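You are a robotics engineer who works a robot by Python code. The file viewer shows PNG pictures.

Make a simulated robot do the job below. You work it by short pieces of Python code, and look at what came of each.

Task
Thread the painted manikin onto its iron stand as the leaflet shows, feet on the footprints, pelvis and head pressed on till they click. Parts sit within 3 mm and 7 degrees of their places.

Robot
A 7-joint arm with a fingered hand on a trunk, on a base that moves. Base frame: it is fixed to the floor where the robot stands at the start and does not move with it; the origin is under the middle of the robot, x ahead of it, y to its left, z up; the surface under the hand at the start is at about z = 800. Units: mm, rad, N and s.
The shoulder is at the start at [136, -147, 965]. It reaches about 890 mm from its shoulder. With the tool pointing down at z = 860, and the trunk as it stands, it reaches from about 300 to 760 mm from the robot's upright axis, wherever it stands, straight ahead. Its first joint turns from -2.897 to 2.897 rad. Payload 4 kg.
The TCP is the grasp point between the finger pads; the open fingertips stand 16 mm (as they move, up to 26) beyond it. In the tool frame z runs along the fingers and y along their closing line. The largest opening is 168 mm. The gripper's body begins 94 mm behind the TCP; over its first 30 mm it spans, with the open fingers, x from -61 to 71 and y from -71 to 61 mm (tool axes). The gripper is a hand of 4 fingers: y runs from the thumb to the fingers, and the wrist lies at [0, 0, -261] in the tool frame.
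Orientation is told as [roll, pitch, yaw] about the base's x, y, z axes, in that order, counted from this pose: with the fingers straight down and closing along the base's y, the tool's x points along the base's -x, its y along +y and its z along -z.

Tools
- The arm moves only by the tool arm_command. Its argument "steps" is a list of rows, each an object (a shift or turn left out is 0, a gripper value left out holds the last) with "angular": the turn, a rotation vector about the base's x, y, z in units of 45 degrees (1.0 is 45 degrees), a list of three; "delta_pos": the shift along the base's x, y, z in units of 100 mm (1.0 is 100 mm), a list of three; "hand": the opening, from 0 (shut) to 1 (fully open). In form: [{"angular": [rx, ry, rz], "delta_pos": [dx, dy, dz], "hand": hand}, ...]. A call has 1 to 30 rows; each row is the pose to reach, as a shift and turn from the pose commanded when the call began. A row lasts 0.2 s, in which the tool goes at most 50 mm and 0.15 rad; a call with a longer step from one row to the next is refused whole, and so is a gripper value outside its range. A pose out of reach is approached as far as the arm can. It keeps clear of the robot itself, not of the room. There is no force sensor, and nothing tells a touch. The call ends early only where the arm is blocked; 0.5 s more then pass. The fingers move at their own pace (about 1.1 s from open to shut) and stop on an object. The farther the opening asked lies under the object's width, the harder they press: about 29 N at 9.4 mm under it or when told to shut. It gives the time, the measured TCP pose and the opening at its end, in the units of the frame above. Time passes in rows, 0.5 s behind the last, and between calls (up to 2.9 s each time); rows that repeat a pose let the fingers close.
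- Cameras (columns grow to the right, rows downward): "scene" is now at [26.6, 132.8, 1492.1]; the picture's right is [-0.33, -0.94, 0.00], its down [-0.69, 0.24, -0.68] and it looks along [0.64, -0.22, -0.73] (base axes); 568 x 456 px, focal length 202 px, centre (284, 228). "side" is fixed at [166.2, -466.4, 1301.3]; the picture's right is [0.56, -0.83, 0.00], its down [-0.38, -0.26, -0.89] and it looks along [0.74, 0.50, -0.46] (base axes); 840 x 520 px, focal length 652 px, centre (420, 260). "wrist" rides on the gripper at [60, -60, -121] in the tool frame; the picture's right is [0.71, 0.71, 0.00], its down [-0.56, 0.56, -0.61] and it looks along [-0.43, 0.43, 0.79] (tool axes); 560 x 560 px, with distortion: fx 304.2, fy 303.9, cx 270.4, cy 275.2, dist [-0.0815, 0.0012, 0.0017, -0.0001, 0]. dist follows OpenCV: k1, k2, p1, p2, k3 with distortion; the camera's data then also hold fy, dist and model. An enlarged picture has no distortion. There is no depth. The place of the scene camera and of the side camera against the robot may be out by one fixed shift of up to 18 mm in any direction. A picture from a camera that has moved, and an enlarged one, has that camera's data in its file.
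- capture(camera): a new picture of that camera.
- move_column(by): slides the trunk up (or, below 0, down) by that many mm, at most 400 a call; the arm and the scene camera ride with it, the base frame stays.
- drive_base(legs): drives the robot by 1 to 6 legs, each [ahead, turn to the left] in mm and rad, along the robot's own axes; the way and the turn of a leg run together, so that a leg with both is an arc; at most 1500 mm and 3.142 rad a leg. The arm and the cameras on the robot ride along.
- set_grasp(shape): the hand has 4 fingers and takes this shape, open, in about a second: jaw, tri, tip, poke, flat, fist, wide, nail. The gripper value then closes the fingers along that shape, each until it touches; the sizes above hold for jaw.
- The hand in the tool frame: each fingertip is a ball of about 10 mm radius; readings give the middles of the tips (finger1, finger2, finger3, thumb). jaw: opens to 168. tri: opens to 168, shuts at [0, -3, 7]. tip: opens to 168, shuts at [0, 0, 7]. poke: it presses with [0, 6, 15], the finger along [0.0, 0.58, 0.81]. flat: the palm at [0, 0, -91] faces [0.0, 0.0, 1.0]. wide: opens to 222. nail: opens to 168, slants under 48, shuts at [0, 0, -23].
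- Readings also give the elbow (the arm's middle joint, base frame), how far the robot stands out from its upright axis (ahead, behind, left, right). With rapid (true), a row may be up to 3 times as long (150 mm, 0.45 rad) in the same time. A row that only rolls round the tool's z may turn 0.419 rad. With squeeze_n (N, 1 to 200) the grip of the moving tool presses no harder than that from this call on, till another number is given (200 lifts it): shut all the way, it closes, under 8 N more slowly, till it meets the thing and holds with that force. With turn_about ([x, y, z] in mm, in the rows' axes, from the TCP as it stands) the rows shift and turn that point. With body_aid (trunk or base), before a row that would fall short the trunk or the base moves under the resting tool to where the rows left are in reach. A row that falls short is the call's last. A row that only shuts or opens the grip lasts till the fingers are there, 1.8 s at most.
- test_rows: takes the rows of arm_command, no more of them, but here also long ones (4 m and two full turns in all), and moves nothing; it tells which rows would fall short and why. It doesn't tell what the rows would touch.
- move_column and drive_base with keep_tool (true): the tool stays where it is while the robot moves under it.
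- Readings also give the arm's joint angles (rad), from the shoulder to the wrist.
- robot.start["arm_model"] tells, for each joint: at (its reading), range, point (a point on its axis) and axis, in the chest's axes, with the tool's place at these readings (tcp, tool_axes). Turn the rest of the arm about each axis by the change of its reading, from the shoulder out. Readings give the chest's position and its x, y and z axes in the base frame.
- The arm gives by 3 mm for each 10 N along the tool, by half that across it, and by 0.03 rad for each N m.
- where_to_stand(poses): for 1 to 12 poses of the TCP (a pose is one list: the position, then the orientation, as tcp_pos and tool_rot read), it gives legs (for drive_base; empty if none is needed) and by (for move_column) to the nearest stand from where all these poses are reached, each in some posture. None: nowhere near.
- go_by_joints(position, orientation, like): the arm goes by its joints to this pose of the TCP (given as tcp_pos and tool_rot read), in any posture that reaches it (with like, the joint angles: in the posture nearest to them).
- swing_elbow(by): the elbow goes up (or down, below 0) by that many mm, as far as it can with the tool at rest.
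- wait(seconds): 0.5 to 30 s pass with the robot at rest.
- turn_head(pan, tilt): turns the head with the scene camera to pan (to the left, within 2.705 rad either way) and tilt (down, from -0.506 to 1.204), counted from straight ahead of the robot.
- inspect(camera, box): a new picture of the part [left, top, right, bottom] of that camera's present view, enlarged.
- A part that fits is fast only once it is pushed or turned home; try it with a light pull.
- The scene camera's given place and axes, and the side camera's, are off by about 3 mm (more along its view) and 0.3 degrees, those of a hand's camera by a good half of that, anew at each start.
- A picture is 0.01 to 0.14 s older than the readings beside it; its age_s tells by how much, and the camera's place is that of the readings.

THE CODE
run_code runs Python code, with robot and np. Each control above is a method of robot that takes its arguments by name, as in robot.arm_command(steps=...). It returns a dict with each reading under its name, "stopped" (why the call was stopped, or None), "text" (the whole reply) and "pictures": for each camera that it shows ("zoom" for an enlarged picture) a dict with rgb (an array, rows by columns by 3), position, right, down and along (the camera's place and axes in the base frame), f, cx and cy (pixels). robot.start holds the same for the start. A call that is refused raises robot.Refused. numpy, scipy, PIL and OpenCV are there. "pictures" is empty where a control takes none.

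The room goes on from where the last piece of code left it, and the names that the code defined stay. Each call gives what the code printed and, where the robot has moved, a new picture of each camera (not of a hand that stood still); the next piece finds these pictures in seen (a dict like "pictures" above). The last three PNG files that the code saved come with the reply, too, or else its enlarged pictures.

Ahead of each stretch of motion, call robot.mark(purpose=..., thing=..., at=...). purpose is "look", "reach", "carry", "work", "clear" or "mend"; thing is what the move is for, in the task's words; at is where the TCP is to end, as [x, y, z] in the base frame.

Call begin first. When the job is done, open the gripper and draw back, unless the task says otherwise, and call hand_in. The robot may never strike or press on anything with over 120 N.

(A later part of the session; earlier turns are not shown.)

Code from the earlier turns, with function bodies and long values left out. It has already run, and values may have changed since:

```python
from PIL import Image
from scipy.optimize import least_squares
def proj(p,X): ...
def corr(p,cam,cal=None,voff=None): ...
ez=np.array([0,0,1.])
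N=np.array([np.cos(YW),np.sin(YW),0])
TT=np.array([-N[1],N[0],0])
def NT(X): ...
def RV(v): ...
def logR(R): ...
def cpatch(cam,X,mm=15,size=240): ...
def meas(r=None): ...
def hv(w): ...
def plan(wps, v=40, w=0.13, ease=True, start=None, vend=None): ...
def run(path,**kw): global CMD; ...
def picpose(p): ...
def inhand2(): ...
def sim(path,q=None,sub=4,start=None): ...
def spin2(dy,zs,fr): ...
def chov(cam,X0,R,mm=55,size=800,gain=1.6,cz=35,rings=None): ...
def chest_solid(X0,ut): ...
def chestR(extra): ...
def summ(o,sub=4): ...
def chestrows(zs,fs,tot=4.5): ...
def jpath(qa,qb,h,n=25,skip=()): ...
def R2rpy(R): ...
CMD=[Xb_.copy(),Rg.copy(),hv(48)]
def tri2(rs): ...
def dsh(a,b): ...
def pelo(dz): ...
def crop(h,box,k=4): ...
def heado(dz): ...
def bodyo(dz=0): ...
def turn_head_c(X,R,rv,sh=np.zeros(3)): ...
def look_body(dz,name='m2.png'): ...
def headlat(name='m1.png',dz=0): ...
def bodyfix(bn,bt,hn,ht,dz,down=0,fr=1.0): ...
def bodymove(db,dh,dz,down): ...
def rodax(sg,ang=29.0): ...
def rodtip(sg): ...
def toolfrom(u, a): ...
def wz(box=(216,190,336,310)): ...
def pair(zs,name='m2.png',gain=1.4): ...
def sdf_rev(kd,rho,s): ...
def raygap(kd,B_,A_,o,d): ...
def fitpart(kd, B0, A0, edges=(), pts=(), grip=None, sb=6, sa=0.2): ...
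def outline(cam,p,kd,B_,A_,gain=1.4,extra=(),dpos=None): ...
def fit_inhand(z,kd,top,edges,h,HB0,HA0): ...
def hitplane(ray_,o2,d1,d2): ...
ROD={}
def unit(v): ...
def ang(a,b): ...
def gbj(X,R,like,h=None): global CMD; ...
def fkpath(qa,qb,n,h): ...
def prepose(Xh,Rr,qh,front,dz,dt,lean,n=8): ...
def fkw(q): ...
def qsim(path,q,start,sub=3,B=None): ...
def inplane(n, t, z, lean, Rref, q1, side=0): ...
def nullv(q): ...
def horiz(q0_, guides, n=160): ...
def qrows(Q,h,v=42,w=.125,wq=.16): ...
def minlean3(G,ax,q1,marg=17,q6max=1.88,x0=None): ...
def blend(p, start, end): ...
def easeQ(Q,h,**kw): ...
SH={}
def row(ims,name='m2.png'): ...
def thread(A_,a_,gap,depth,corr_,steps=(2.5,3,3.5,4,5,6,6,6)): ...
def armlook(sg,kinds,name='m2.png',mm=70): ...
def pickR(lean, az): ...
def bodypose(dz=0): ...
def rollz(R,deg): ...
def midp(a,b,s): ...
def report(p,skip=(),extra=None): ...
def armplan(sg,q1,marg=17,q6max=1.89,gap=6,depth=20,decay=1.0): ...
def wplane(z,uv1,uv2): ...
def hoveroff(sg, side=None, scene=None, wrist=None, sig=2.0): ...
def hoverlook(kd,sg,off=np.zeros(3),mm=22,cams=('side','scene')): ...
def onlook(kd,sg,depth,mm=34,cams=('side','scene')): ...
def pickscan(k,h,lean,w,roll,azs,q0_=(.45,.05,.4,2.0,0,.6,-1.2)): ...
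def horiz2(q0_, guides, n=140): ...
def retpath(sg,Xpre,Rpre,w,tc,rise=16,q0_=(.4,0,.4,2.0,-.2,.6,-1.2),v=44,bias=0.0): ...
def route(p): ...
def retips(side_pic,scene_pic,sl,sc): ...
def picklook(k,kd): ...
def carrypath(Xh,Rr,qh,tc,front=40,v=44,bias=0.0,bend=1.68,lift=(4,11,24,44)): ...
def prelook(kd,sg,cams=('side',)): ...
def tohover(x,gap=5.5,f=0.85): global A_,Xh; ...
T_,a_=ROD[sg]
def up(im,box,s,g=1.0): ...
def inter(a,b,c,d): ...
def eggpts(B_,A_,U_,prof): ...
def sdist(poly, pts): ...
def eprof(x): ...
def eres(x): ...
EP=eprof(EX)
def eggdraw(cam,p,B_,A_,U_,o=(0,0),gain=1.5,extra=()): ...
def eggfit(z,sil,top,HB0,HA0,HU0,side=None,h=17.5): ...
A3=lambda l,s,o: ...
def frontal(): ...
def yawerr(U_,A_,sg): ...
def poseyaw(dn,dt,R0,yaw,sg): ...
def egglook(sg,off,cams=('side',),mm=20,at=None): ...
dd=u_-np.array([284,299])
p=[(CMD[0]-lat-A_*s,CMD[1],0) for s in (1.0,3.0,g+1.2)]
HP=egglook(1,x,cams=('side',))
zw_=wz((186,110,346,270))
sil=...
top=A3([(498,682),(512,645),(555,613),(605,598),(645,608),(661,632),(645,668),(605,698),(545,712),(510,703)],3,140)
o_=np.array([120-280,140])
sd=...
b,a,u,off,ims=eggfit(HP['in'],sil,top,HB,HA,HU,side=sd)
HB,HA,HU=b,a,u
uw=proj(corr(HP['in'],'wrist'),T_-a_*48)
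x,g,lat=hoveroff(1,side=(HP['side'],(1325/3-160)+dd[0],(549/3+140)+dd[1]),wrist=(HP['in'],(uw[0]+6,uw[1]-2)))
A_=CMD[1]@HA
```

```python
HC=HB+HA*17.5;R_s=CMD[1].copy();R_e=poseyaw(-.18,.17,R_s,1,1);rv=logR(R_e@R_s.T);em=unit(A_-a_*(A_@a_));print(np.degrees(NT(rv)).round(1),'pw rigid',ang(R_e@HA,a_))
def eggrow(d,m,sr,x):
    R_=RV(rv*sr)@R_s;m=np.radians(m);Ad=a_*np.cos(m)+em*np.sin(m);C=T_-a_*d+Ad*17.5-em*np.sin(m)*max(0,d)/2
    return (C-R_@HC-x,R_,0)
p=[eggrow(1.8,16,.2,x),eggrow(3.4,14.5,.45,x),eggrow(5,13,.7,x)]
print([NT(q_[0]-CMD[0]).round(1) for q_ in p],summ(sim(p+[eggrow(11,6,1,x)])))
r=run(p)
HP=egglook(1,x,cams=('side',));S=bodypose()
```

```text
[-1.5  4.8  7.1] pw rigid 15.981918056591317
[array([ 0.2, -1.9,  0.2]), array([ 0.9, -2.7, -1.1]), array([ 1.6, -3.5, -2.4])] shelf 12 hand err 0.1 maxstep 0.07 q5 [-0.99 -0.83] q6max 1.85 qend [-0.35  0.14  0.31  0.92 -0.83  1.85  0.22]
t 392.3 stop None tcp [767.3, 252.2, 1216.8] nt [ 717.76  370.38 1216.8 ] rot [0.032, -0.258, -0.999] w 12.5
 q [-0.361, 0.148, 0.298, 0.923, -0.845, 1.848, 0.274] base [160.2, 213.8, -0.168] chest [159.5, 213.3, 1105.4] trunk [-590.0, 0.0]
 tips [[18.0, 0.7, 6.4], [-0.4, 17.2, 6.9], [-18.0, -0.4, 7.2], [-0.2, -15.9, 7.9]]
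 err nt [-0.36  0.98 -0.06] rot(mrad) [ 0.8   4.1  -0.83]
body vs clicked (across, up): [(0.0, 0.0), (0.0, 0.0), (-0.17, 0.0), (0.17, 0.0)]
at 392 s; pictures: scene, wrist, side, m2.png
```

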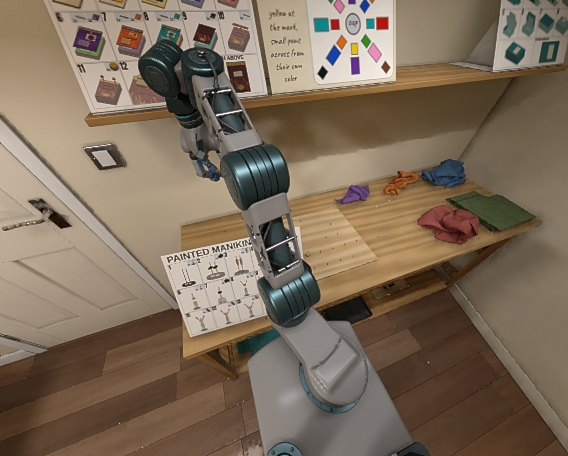

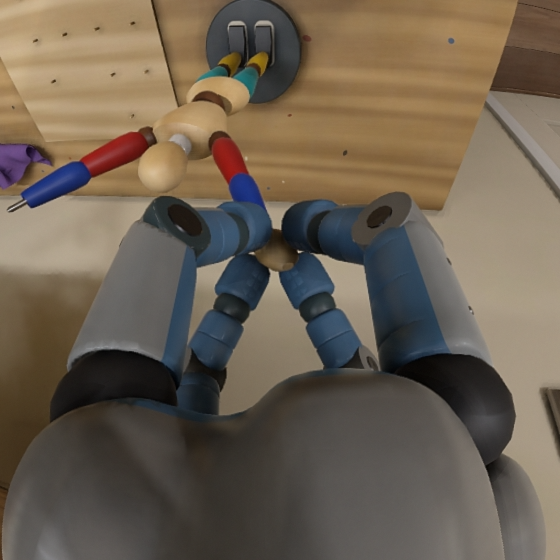

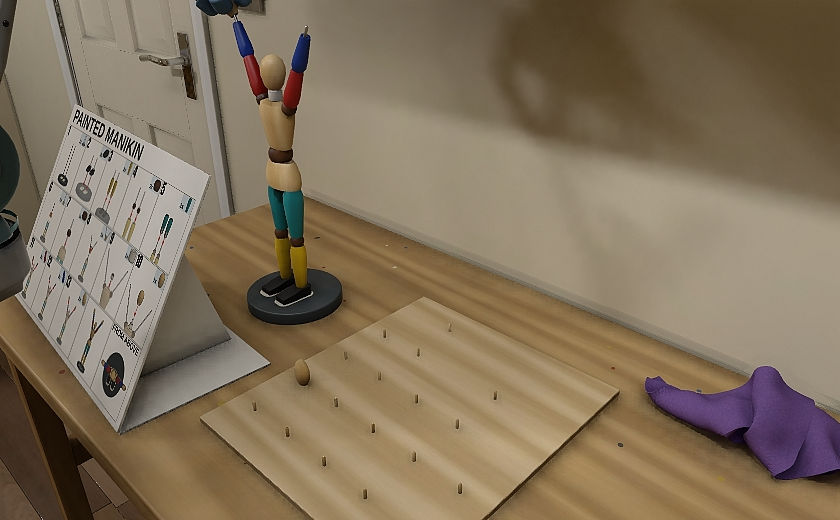

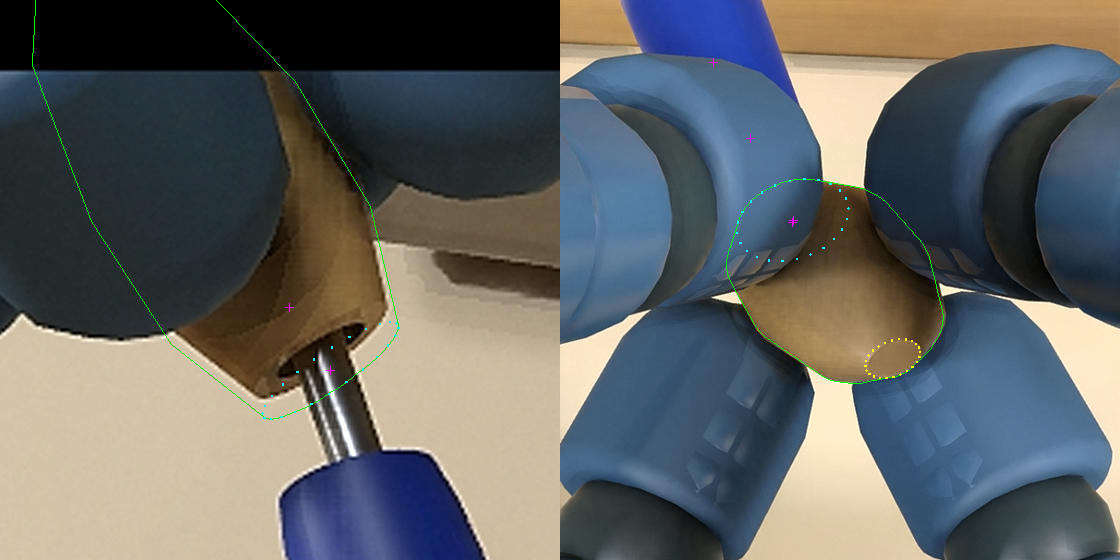

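```python
uw=proj(corr(HP['in'],'wrist'),T_-a_*48)
x,g,lat=hoveroff(1,side=(HP['side'],321+dd[0],350+dd[1]),wrist=(HP['in'],(uw[0]+6,uw[1]-2)))
Cn=CMD[0]+CMD[1]@HC+x;print('C now',NT(Cn).round(1))
Tn=T_-N*2.0
Ce=Tn+a_*(17.5-11.0)-N*1.3;print('C end',NT(Ce).round(1))
R0_=CMD[1].copy();rv2=logR(R_e@R0_.T)
p=[]
for s in (.25,.5,.75,1):
    R_=RV(rv2*s)@R0_;C=Cn+(Ce-Cn)*s+N*0.5*np.sin(np.pi*s);p.append((C-R_@HC-x,R_,0))
print([NT(q_[0]-CMD[0]).round(1) for q_ in p],summ(sim(p)))
r=run(p)
HP=egglook(1,x,cams=('side',));S=bodypose()
```

```text
true-cmd [-0.22 -1.44 -2.2 ] reading says [-0.46  0.99 -0.09] res [ 0.   0.   0.2 -0.2] | gap -4.1 lateral [ 0.34 -0.03  0.11] piece-wire 16.2
C now [ 718.9  367.3 1207.4]
C end [ 718.7  364.  1201.7]
[array([ 0.3, -0.8, -1.4]), array([ 0.5, -1.6, -2.9]), array([ 0.3, -2.5, -4.3]), array([-0.1, -3.3, -5.7])] shelf 13 hand err 0.0 maxstep 0.01 q5 [-0.85 -0.84] q6max 1.85 qend [-0.35  0.14  0.3   0.94 -0.85  1.84  0.23]
t 393.6 stop None tcp [766.4, 249.4, 1211.5] nt [ 717.31  367.47 1211.5 ] rot [0.011, -0.248, -0.954] w 12.5
 q [-0.349, 0.143, 0.298, 0.941, -0.846, 1.843, 0.23] base [160.2, 213.8, -0.168] chest [159.2, 213.1, 1105.4] trunk [-590.0, 0.0]
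 tips [[18.0, 0.7, 6.4], [-0.4, 17.2, 6.9], [-18.0, -0.4, 7.2], [-0.2, -15.9, 7.9]]
 err nt [-0.74  1.37  0.38] rot(mrad) [2.2  0.61 1.79]
body vs clicked (across, up): [(0.0, 0.0), (0.0, 0.0), (-0.17, 0.0), (0.33, -0.17)]
at 394 s; pictures: scene, wrist, side, m2.png
```

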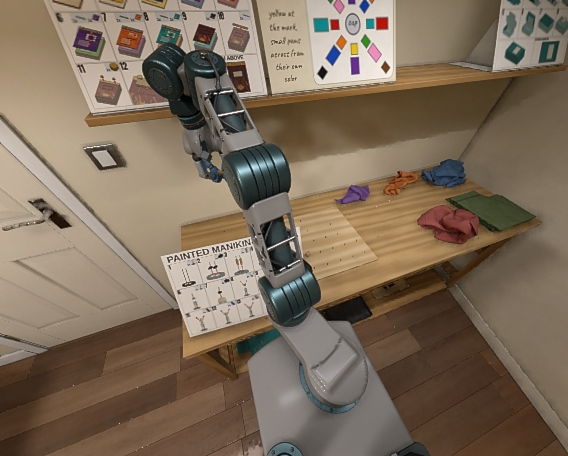

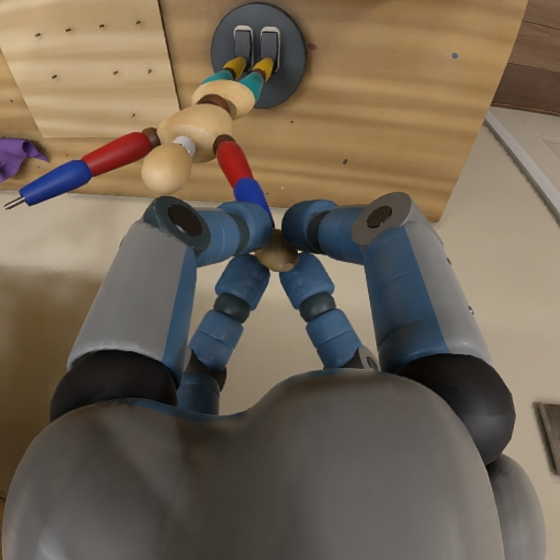

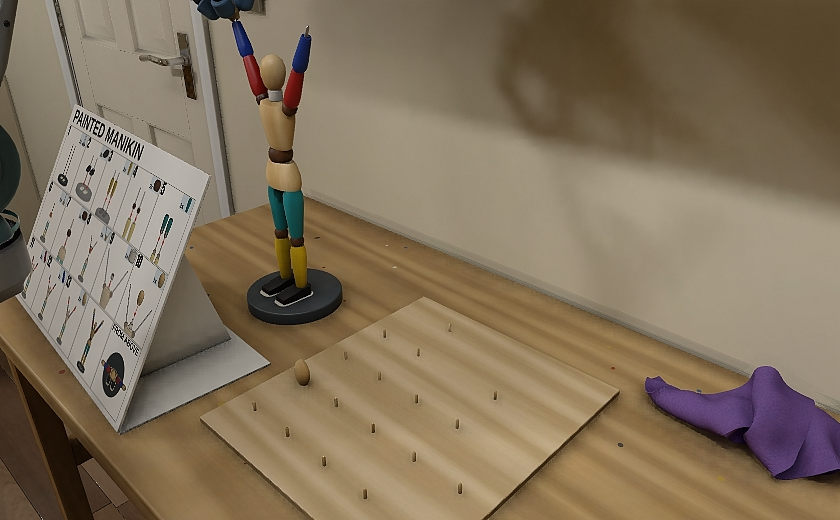

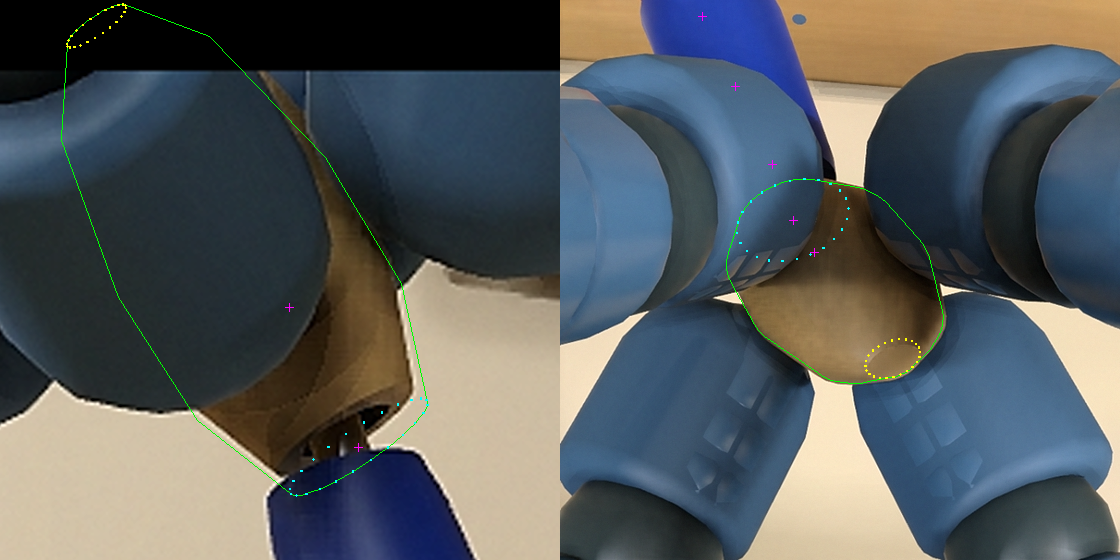

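```python
Xm,Rm=meas();print('yaw %.1f pw %.1f'%(yawerr(Rm@HU,Rm@HA,1),ang(Rm@HA,a_)))
robot.mark(purpose='clear',thing='wooden hand',at=[float(x_) for x_ in CMD[0]])
r=run([(CMD[0],CMD[1],hv(34))],squeeze_n=8)
S=bodypose()
def seated(sg):
    T_,a_=ROD[sg];f=frontal();return SH[sg]+a_*98,a_,unit(f-a_*(f@a_))
Bs,As,Us=seated(1)
HP={'side':cpatch('side',T_+a_*2,20,560),'in':wz()}
row([eggdraw('side',HP['side'],Bs,As,Us),eggdraw('wrist',HP['in'],Bs,As,Us)])
a=up(HP['in']['rgb'].astype(float),(140,140,420,420),3,1.9)
b=up(HP['side']['rgb'].astype(float),(140,220,420,500),3,1.8)
Image.fromarray(np.hstack([np.array(a),np.array(b)])).save('m1.png')
```

```text
yaw 1.1 pw 16.0
t 394.7 stop None tcp [766.7, 249.4, 1211.0] nt [ 717.61  367.52 1211.  ] rot [0.009, -0.248, -0.954] w 33.3
 q [-0.349, 0.143, 0.298, 0.942, -0.846, 1.843, 0.23] base [160.2, 213.8, -0.168] chest [159.4, 213.2, 1105.4] trunk [-590.0, 0.0]
 tips [[26.6, 0.2, 6.8], [-0.1, 26.2, 7.1], [-26.3, -0.8, 7.5], [-0.4, -27.3, 7.0]]
 err nt [-0.44  1.41 -0.12] rot(mrad) [0.84 2.   1.3 ]
body vs clicked (across, up): [(0.0, 0.0), (0.0, 0.0), (-0.17, 0.0), (0.5, -0.17)]
at 395 s; pictures: scene, wrist, side, m2.png, m1.png
```

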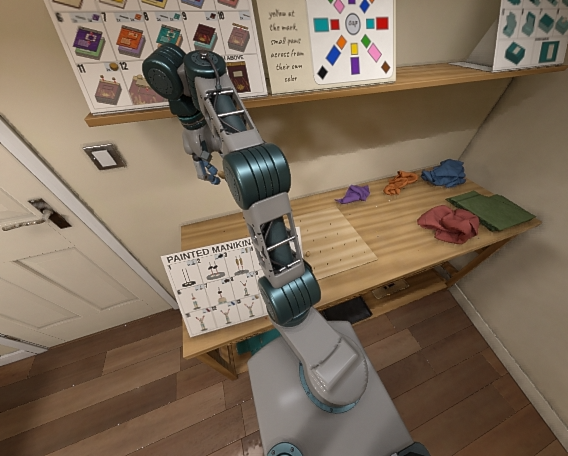

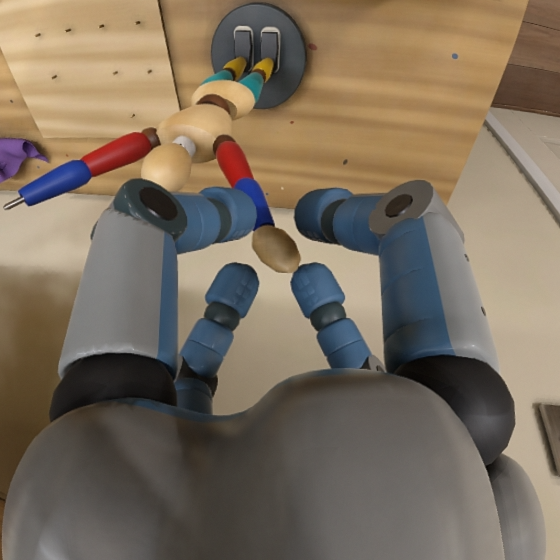

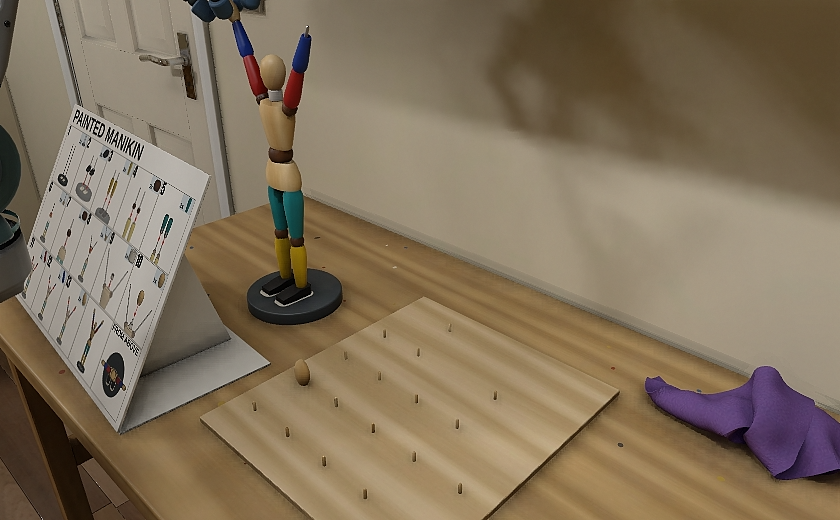

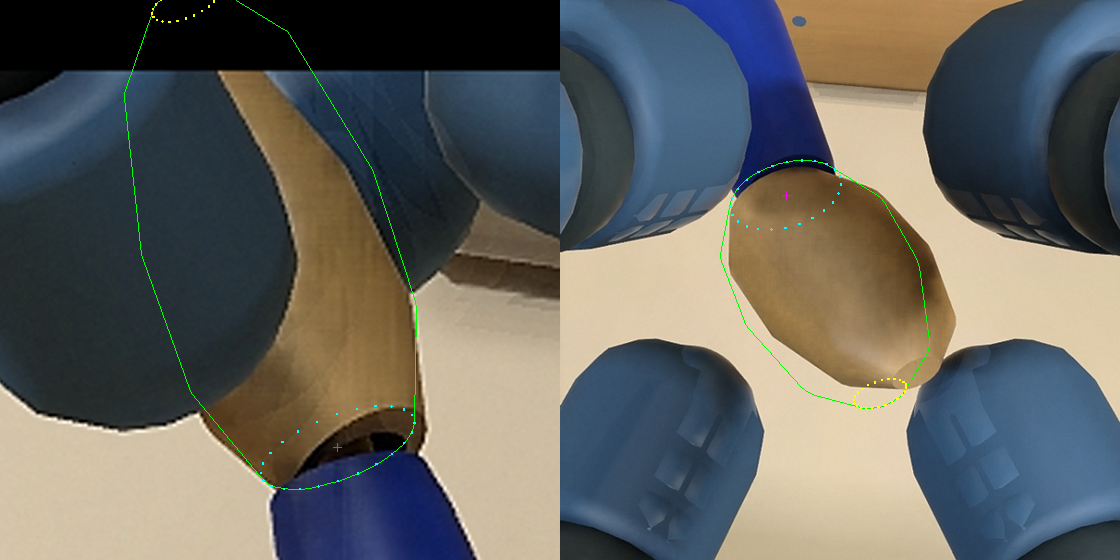

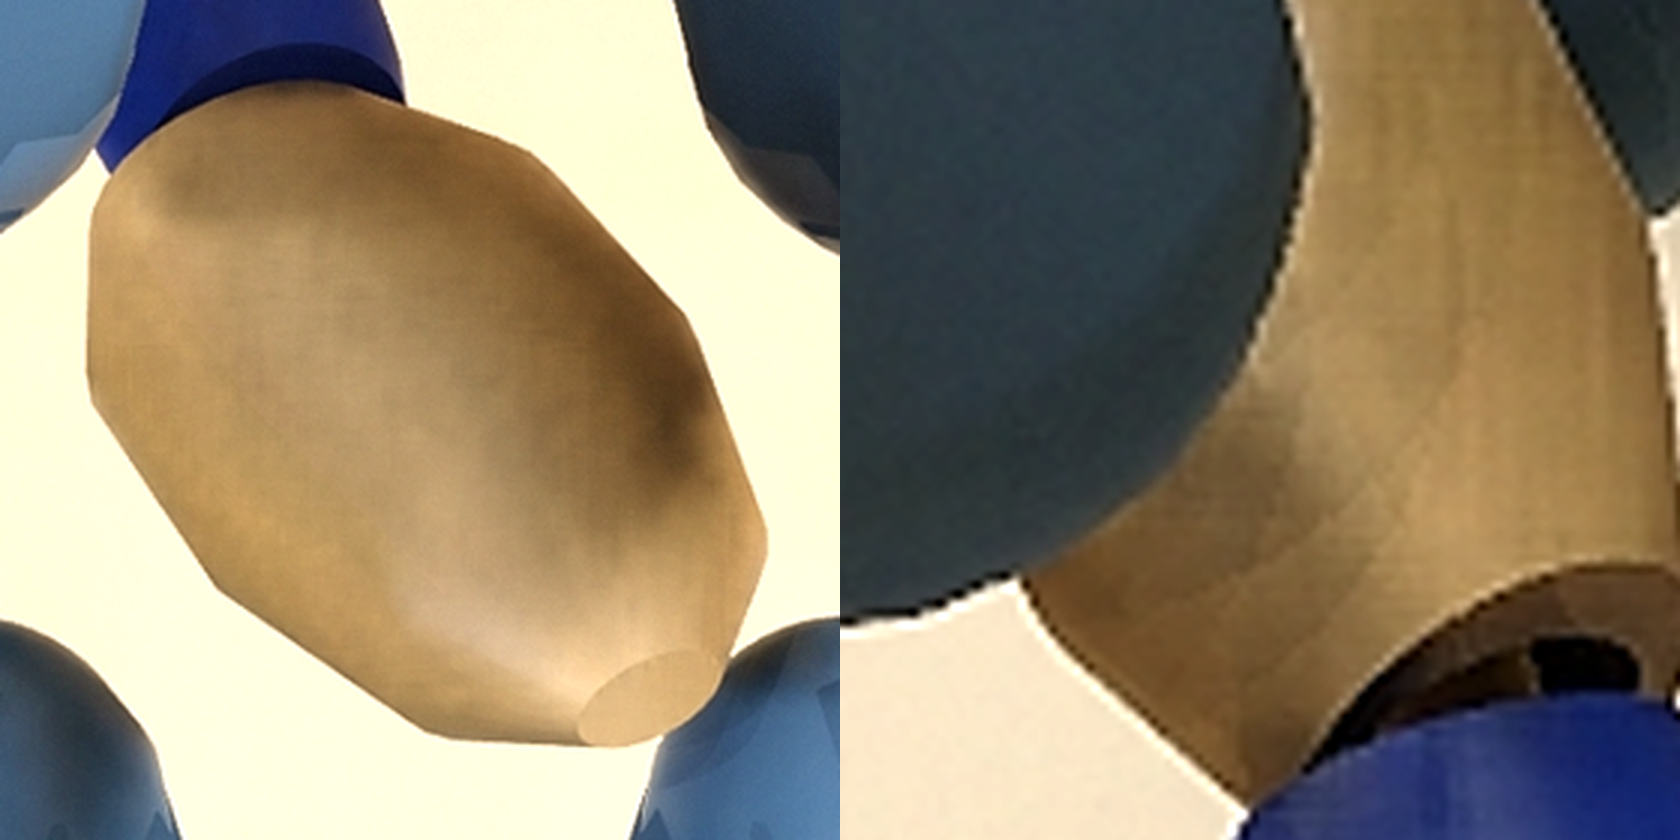

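```python
def eggworld(obs,sg,quiet=False):
    # obs: dicts cam,p,sil,[top],[base]; each picture may shift by about 1 mm
    B0,A0,U0=seated(sg);M0=np.c_[U0,np.cross(A0,U0),A0]
    def un(x): M=RV(x[3:6]/20)@M0;return B0+x[:3],M[:,2],M[:,0]
    def res(x):
        B_,A_,U_=un(x);r=[]
        for i,V in enumerate(obs):
            rings=eggpts(B_+x[6+3*i:9+3*i],A_,U_,EP);pc=corr(V['p'],V['cam']);s_=V.get('s',1.2)
            r+=list(sdist(proj(pc,np.vstack(rings)),V['sil'])/s_)
            if 'top' in V: r+=list(sdist(proj(pc,rings[-1]),V['top'])/s_)
            if 'base' in V: r+=list(sdist(proj(pc,rings[0]),V['base'])/s_)
        return np.r_[r,x[:3]/2,x[3:6]/20/.5,x[6:]/1.0]
    n=6+3*len(obs);s=least_squares(res,np.zeros(n),jac=lambda x:np.array([(res(x+dx)-res(x-dx))/0.1 for dx in np.eye(n)*0.05]).T);B_,A_,U_=un(s.x);cov=np.linalg.inv(s.jac.T@s.jac)
    eo=U0*sg;fw=np.cross(A0,U0);fw*=np.sign(fw@N)
    print('cost %.1f n %d'%(s.cost,len(s.fun)),'tilt %.1f (outward %.1f, backward %.1f) yaw %.1f'%(ang(A_,A0),np.degrees(np.arcsin(A_@eo)),np.degrees(np.arcsin(A_@fw)),yawerr(U_,A_,sg)),'base off (out,back,up)',np.round([(B_-B0)@eo,(B_-B0)@fw,(B_-B0)@A0],1),'sd',np.degrees(np.sqrt(np.diag(cov))[3:6]/20).round(1),'shifts',[NT(s.x[6+3*i:9+3*i]).round(1) for i in range(len(obs))])
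    row([eggdraw(V['cam'],V['p'],B_+s.x[6+3*i:9+3*i],A_,U_) for i,V in enumerate(obs)]);return B_,A_,U_,s.x[6:].reshape(-1,3)
o_=np.array([140-280,220])
obs=[dict(cam='wrist',p=HP['in'],sil=A3([(105,182),(170,120),(240,88),(310,80),(400,103),(480,132),(528,150),(610,235),(688,318),(730,425),(767,535),(755,595),(728,660),(700,712),(655,740),(605,746),(500,742),(432,735),(320,660),(222,592),(150,490),(88,385),(89,290),(92,215)],3,140),top=A3([(577,725),(595,688),(640,660),(690,650),(720,660),(722,685),(690,722),(640,743),(595,744)],3,140)),
     dict(cam='side',p=HP['side'],sil=A3([(1018,580),(1045,628),(1140,715),(1245,808),(1537,2),(1600,115),(1652,220),(1668,380)],3,o_),base=A3([(1300,770),(1370,675),(1450,608),(1540,570),(1620,562),(1675,575)],3,o_))]
Be,Ae,Ue,sh=eggworld(obs,1)
```

```text
cost 27.7 n 59 tilt 9.6 (outward 7.8, backward -5.5) yaw -3.4 base off (out,back,up) [-0.4  0.8 -0. ] sd [0.2 0.5 0.6] shifts [array([-0.3,  0.2,  1. ]), array([ 0.5, -0.3, -1. ])]
at 395 s; pictures: m2.png
```

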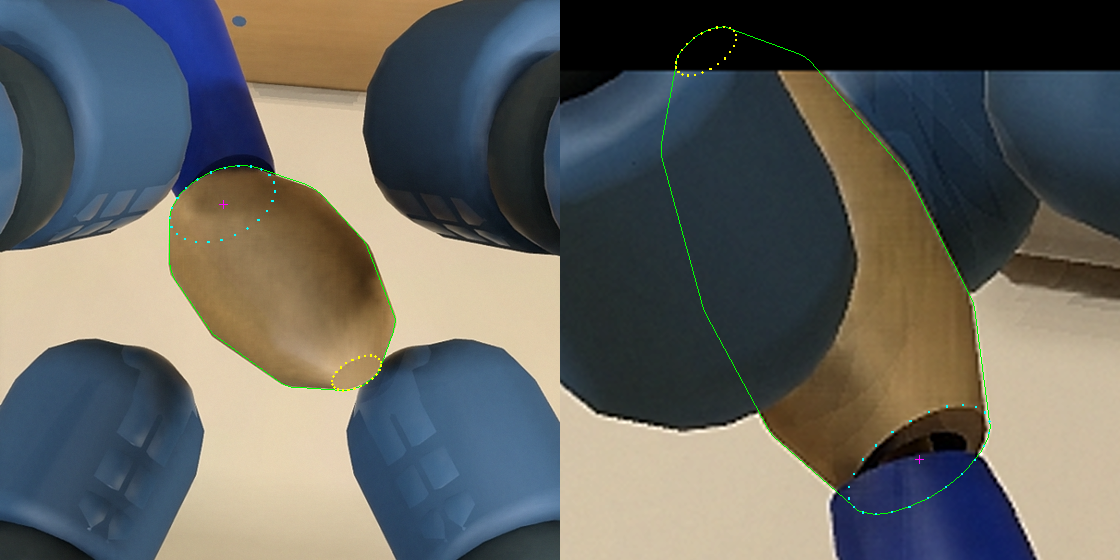

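```python
def axisR(dn,dt,R0):
    w=unit(N*dn+TT*dt+ez*np.sqrt(1-dn*dn-dt*dt));v=np.cross(-R0[:,2],w);return RV(unit(v)*np.radians(ang(-R0[:,2],w)))@R0
Xp,Rp=picpose(HP['in']);eo=Us*1
G=Be+sh[0]+Ae*15-eo*0.8
R1=axisR(-.265,.22,CMD[1]);X1=G-R1@np.array([0.3,0,7.5])-(Xp-CMD[0])
print(NT(X1-CMD[0]).round(1),NT(Xp-CMD[0]).round(1))
p=plan([(X1,R1,hv(30))],w=.06);print(len(p),summ(sim(p)))
for dn,dt in ((-.18,.03),(-.18,-.03),(-.2,0)):
    R2=axisR(dn,dt,R1);X2=X1+R1[:,2]*12-R2[:,2]*12;oo=sim(p+plan([(X2,R2,0)],start=p[-1],w=.06));print(dn,dt,summ(oo))
```

```text
[ 1.7 -1.  -4.4] [-0.6  0.3  0.9]
4 shelf 15 hand err 0.1 maxstep 0.15 q5 [-1.24 -0.85] q6max 1.85 qend [-0.38  0.19  0.33  0.92 -1.24  1.85  0.6 ]
-0.18 0.03 shelf 15 hand err 0.2 maxstep 0.20 q5 [-1.24 -0.57] q6max 1.85 qend [-0.23  0.05  0.19  1.11 -0.57  1.68 -0.05]
-0.18 -0.03 shelf 15 hand err 0.2 maxstep 0.29 q5 [-1.24 -0.26] q6max 1.85 qend [-0.1  -0.17  0.15  1.18 -0.26  1.64 -0.29]
-0.2 0 shelf 15 hand err 0.2 maxstep 0.19 q5 [-1.24 -0.57] q6max 1.85 qend [-0.19  0.    0.16  1.16 -0.57  1.64 -0.06]
at 395 s; pictures: none, as the robot has not moved
```

```python
R1=axisR(-.24,.22,CMD[1]);X1=G-R1@np.array([0.3,0,7.5])-(Xp-CMD[0])
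p=plan([(X1,R1,hv(29))],w=.05);print(len(p),summ(sim(p)))
robot.mark(purpose='mend',thing='wooden hand',at=[float(x_) for x_ in X1])
r=run(p)
z0=wz();X,R=picpose(z0);print('centre off egg axis',NT(X+R@np.array([.3,0,7.5])-(Be+sh[0]+Ae*15)).round(1))
row([eggdraw('wrist',z0,Be+sh[0],Ae,Ue,extra=[X+R@np.array([.3,0,7.5])]),eggdraw('side',cpatch('side',T_+a_*2,20,560),Be+sh[1],Ae,Ue)])
```

```text
3 shelf 16 hand err 0.1 maxstep 0.16 q5 [-1.15 -0.85] q6max 1.86 qend [-0.37  0.18  0.33  0.92 -1.15  1.86  0.52]
t 395.8 stop None tcp [769.1, 246.8, 1204.7] nt [ 720.39  365.33 1204.7 ] rot [0.02, -0.332, -0.957] w 27.3
 q [-0.375, 0.18, 0.326, 0.923, -1.168, 1.857, 0.532] base [160.2, 213.8, -0.168] chest [159.4, 213.2, 1105.4] trunk [-590.0, 0.0]
 tips [[24.1, 0.3, 7.2], [-0.2, 22.7, 7.5], [-23.6, 0.9, 6.6], [-0.5, -23.9, 7.0]]
 err nt [ 0.48  0.18 -2.07] rot(mrad) [ 0.57 -1.82  0.28]
centre off egg axis [-0.9 -1.1 -1.2]
at 396 s; pictures: scene, wrist, side, m2.png
```

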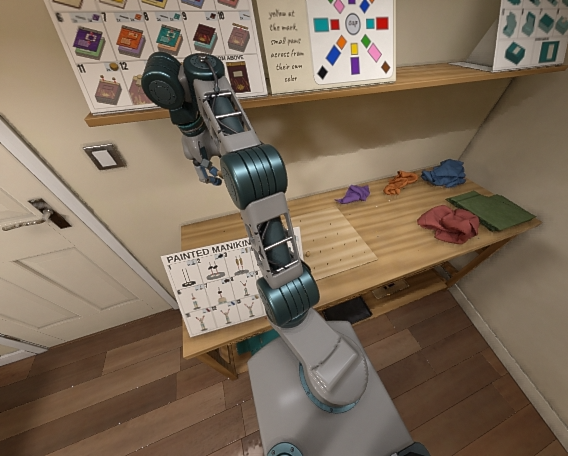

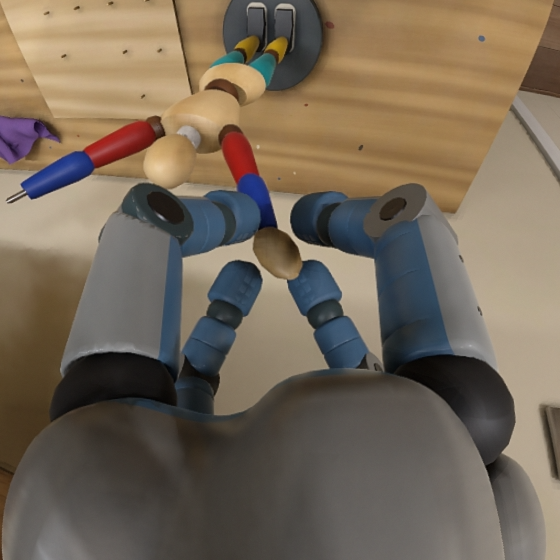

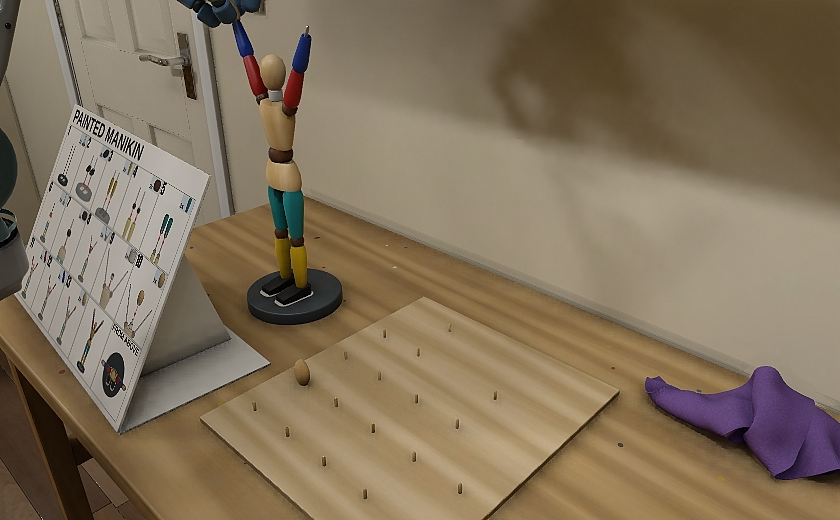

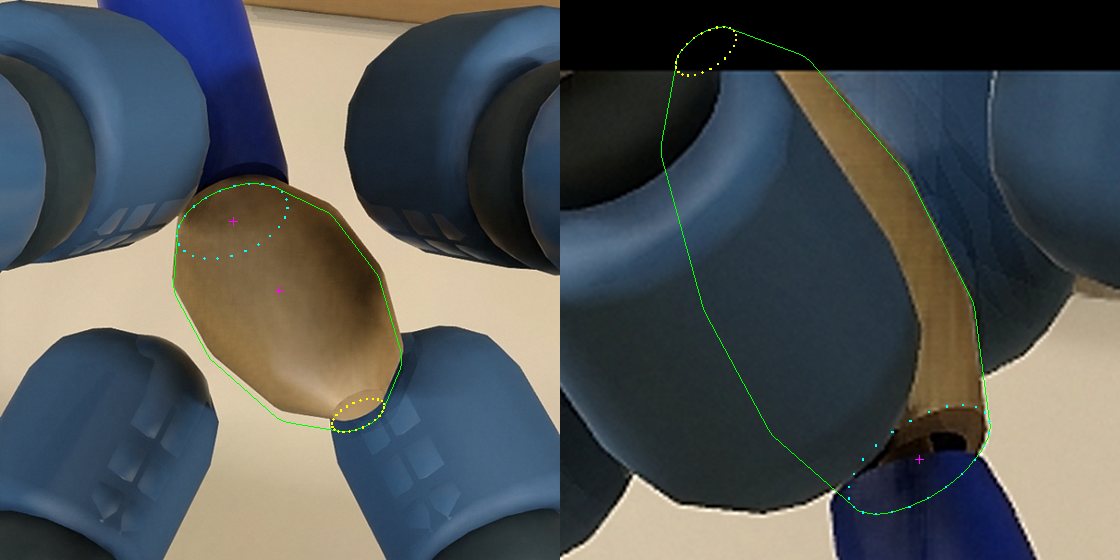

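```python
r=run([(CMD[0],CMD[1],0)],squeeze_n=1.5)
S=bodypose()
HP={'side':cpatch('side',T_+a_*2,20,560),'in':wz()}
row([eggdraw('side',HP['side'],Be+sh[1],Ae,Ue),eggdraw('wrist',HP['in'],Be+sh[0],Ae,Ue)])
a=up(HP['in']['rgb'].astype(float),(140,150,420,430),3,1.9)
b=up(HP['side']['rgb'].astype(float),(200,240,480,520),3,1.8)
Image.fromarray(np.hstack([np.array(a),np.array(b)])).save('m1.png')
```

```text
t 396.9 stop None tcp [769.2, 246.8, 1204.5] nt [ 720.49  365.35 1204.5 ] rot [0.019, -0.329, -0.96] w 17.1
 q [-0.375, 0.18, 0.326, 0.925, -1.162, 1.857, 0.529] base [160.2, 213.8, -0.168] chest [159.5, 213.2, 1105.4] trunk [-590.0, 0.0]
 tips [[16.4, 0.2, 6.7], [0.2, 18.3, 6.4], [-18.2, 0.1, 5.8], [-0.3, -17.2, 5.7]]
 err nt [ 0.57  0.2  -2.27] rot(mrad) [ 2.06  0.95 -3.04]
body vs clicked (across, up): [(0.0, 0.0), (0.0, 0.0), (-0.17, 0.0), (0.33, -0.17)]
at 397 s; pictures: scene, wrist, side, m2.png, m1.png
```

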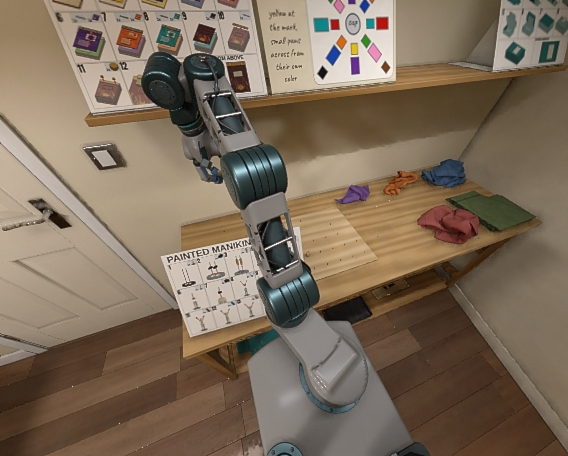

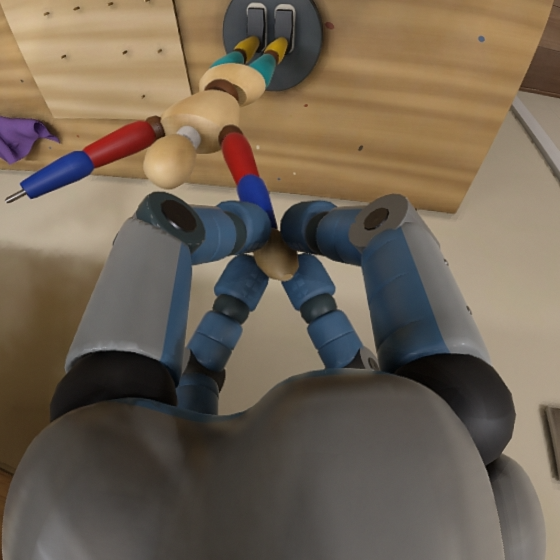

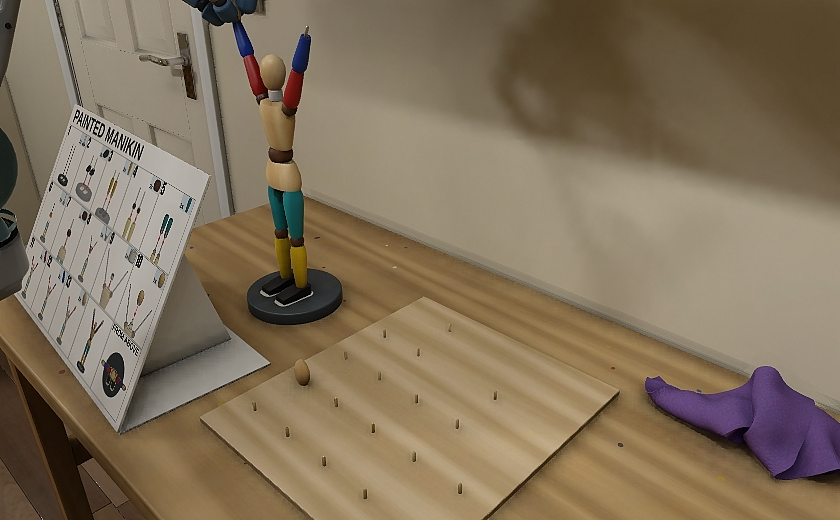

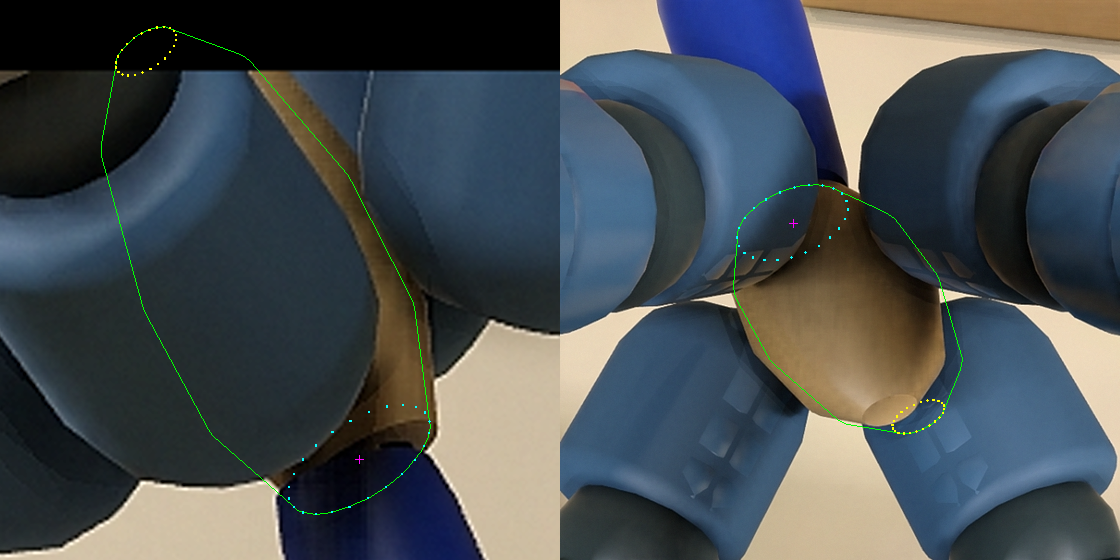

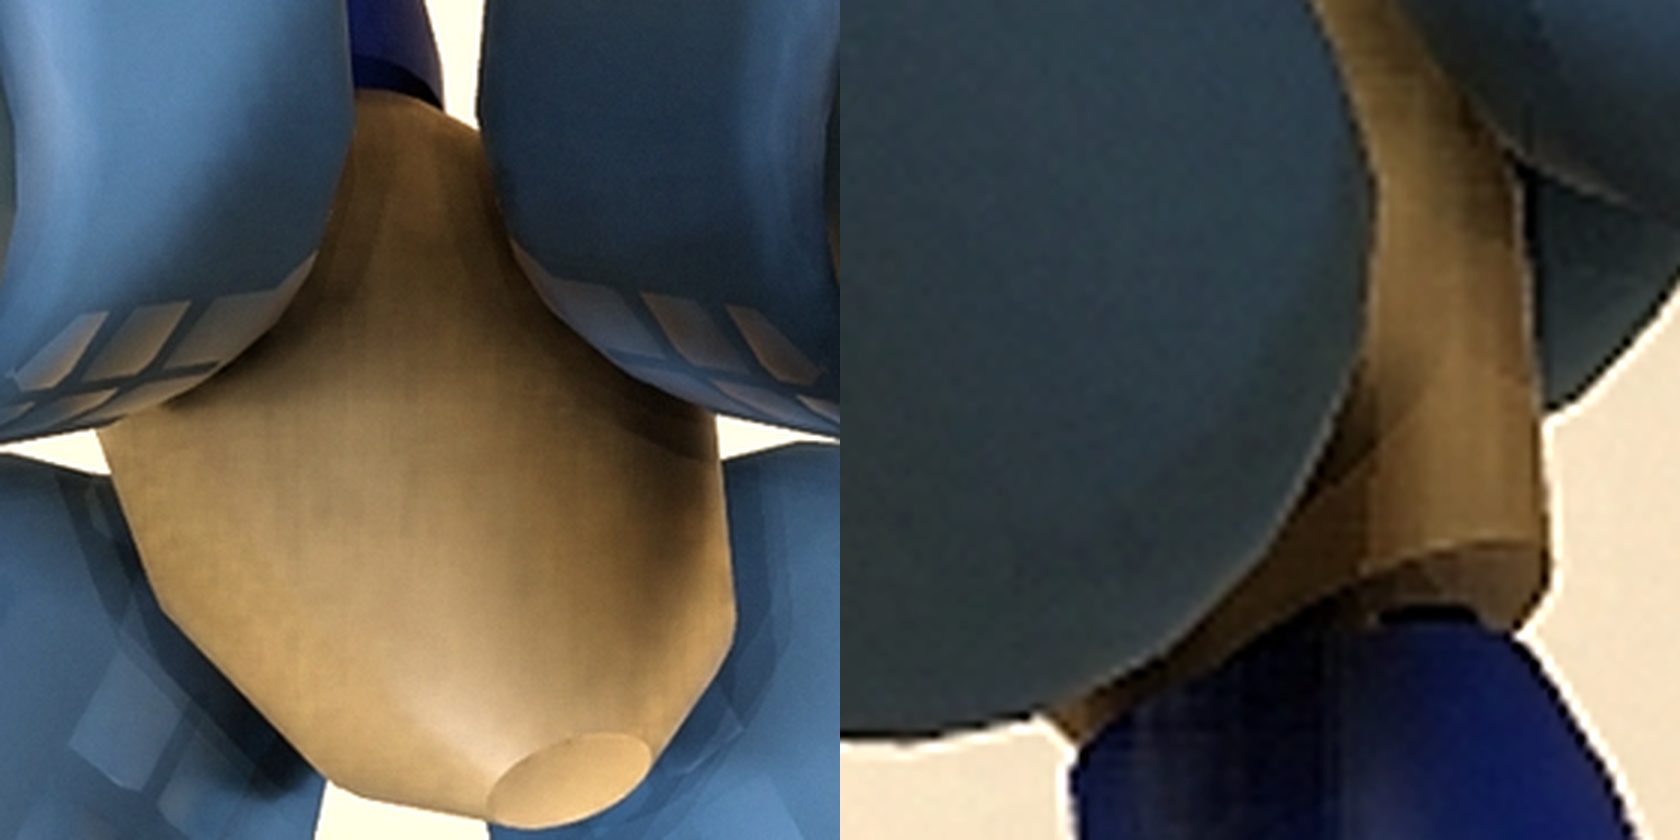

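```python
o_=np.array([200-280,240]);o1=np.array([140,150])
obs=[dict(cam='wrist',p=HP['in'],sil=A3([(358,91),(400,93),(440,110),(475,130),(717,425),(727,530),(735,620),(725,658),(690,712),(652,765),(615,808),(570,825),(520,828),(450,815),(365,793),(325,775),(240,690),(165,612),(125,510),(98,435)],3,o1),top=A3([(487,805),(505,772),(550,743),(600,732),(638,740),(650,762),(630,795),(580,822),(525,828),(497,821)],3,o1)),
     dict(cam='side',p=HP['side'],sil=A3([(1040,718),(1075,742),(1518,180),(1535,330),(1545,450),(1551,560)],3,o_),base=A3([(1100,690),(1250,618),(1370,575),(1450,548),(1510,541),(1545,560),(1548,595),(1520,632)],3,o_))]
Be,Ae,Ue,sh=eggworld(obs,1)
```

```text
cost 117.4 n 56 tilt 7.0 (outward 0.7, backward -7.0) yaw 5.5 base off (out,back,up) [ 0.4  1.3 -0.8] sd [0.2 0.5 0.9] shifts [array([-0. ,  0.3, -0. ]), array([ 0.3, -0.3, -0.2])]
at 397 s; pictures: m2.png
```

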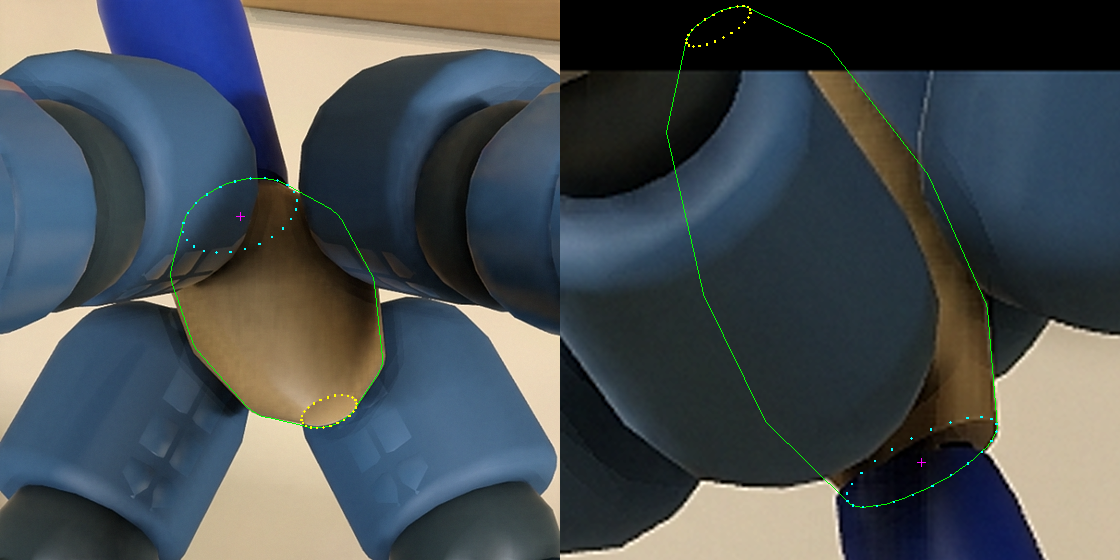

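```python
Xp,Rp=picpose(HP['in']);fw=np.cross(As,Us);fw*=np.sign(fw@N)
HB,HA,HU=Rp.T@(Be+sh[0]-Xp),Rp.T@Ae,Rp.T@Ue
Ad=unit(As+eo*np.tan(np.radians(-4.5))+fw*np.tan(np.radians(-2.5)))
Rd=RV(unit(np.cross(Ae,Ad))*np.radians(ang(Ae,Ad)))
for it in range(3): Rd=RV(-Ad*np.radians(yawerr(Rd@Ue,Ad,1)-0.5))@Rd
print(yawerr(Rd@Ue,Ad,1),np.degrees(np.linalg.norm(logR(Rd))))
piv=HB+HA*9;P0=CMD[0]+CMD[1]@piv;rv=logR(Rd);R0_=CMD[1].copy()
p=[]
for s in (.15,.35,.55,.75,.92,1):
    R_=RV(rv*s)@R0_;p.append((P0+eo*0.3*s-R_@piv,R_,0))
print(summ(sim(p)),NT(-p[-1][1][:,2]))
assert min(o[0] for o in sim(p))>=11
r=run(p)
S=bodypose()
def eggpics(sg,box=(200,240,480,520)):
    T_,a_=ROD[sg];P={'side':cpatch('side',T_+a_*2,20,560),'in':wz()};X,R=picpose(P['in'])
    row([eggdraw('side',P['side'],X+R@HB,R@HA,R@HU),eggdraw('wrist',P['in'],X+R@HB,R@HA,R@HU,extra=[T_-a_*s for s in range(12,60,12)])])
    a=up(P['in']['rgb'].astype(float),(140,150,420,430),3,1.9);b=up(P['side']['rgb'].astype(float),box,3,1.8)
    Image.fromarray(np.hstack([np.array(a),np.array(b)])).save('m1.png');return P
HP=eggpics(1)
```

```text
0.5 8.64050622703815
shelf 17 hand err 0.1 maxstep 0.05 q5 [-1.16 -0.91] q6max 1.86 qend [-0.35  0.18  0.29  0.96 -0.91  1.8   0.39] [-0.19  0.15  0.97]
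t 398.6 stop None tcp [768.9, 245.1, 1205.2] nt [ 720.46  363.62 1205.2 ] rot [0.063, -0.242, -1.084] w 17.3
 q [-0.349, 0.176, 0.291, 0.967, -0.927, 1.799, 0.407] base [160.2, 213.8, -0.168] chest [159.5, 213.3, 1105.4] trunk [-590.0, 0.0]
 tips [[16.4, 0.2, 6.7], [0.2, 18.3, 6.4], [-18.2, 0.1, 5.8], [-0.3, -17.2, 5.7]]
 err nt [-0.24 -0.92 -1.9 ] rot(mrad) [-0.9   0.32 -1.47]
body vs clicked (across, up): [(0.0, 0.0), (0.0, 0.0), (-0.17, 0.0), (0.33, -0.17)]
at 399 s; pictures: scene, wrist, side, m2.png, m1.png
```

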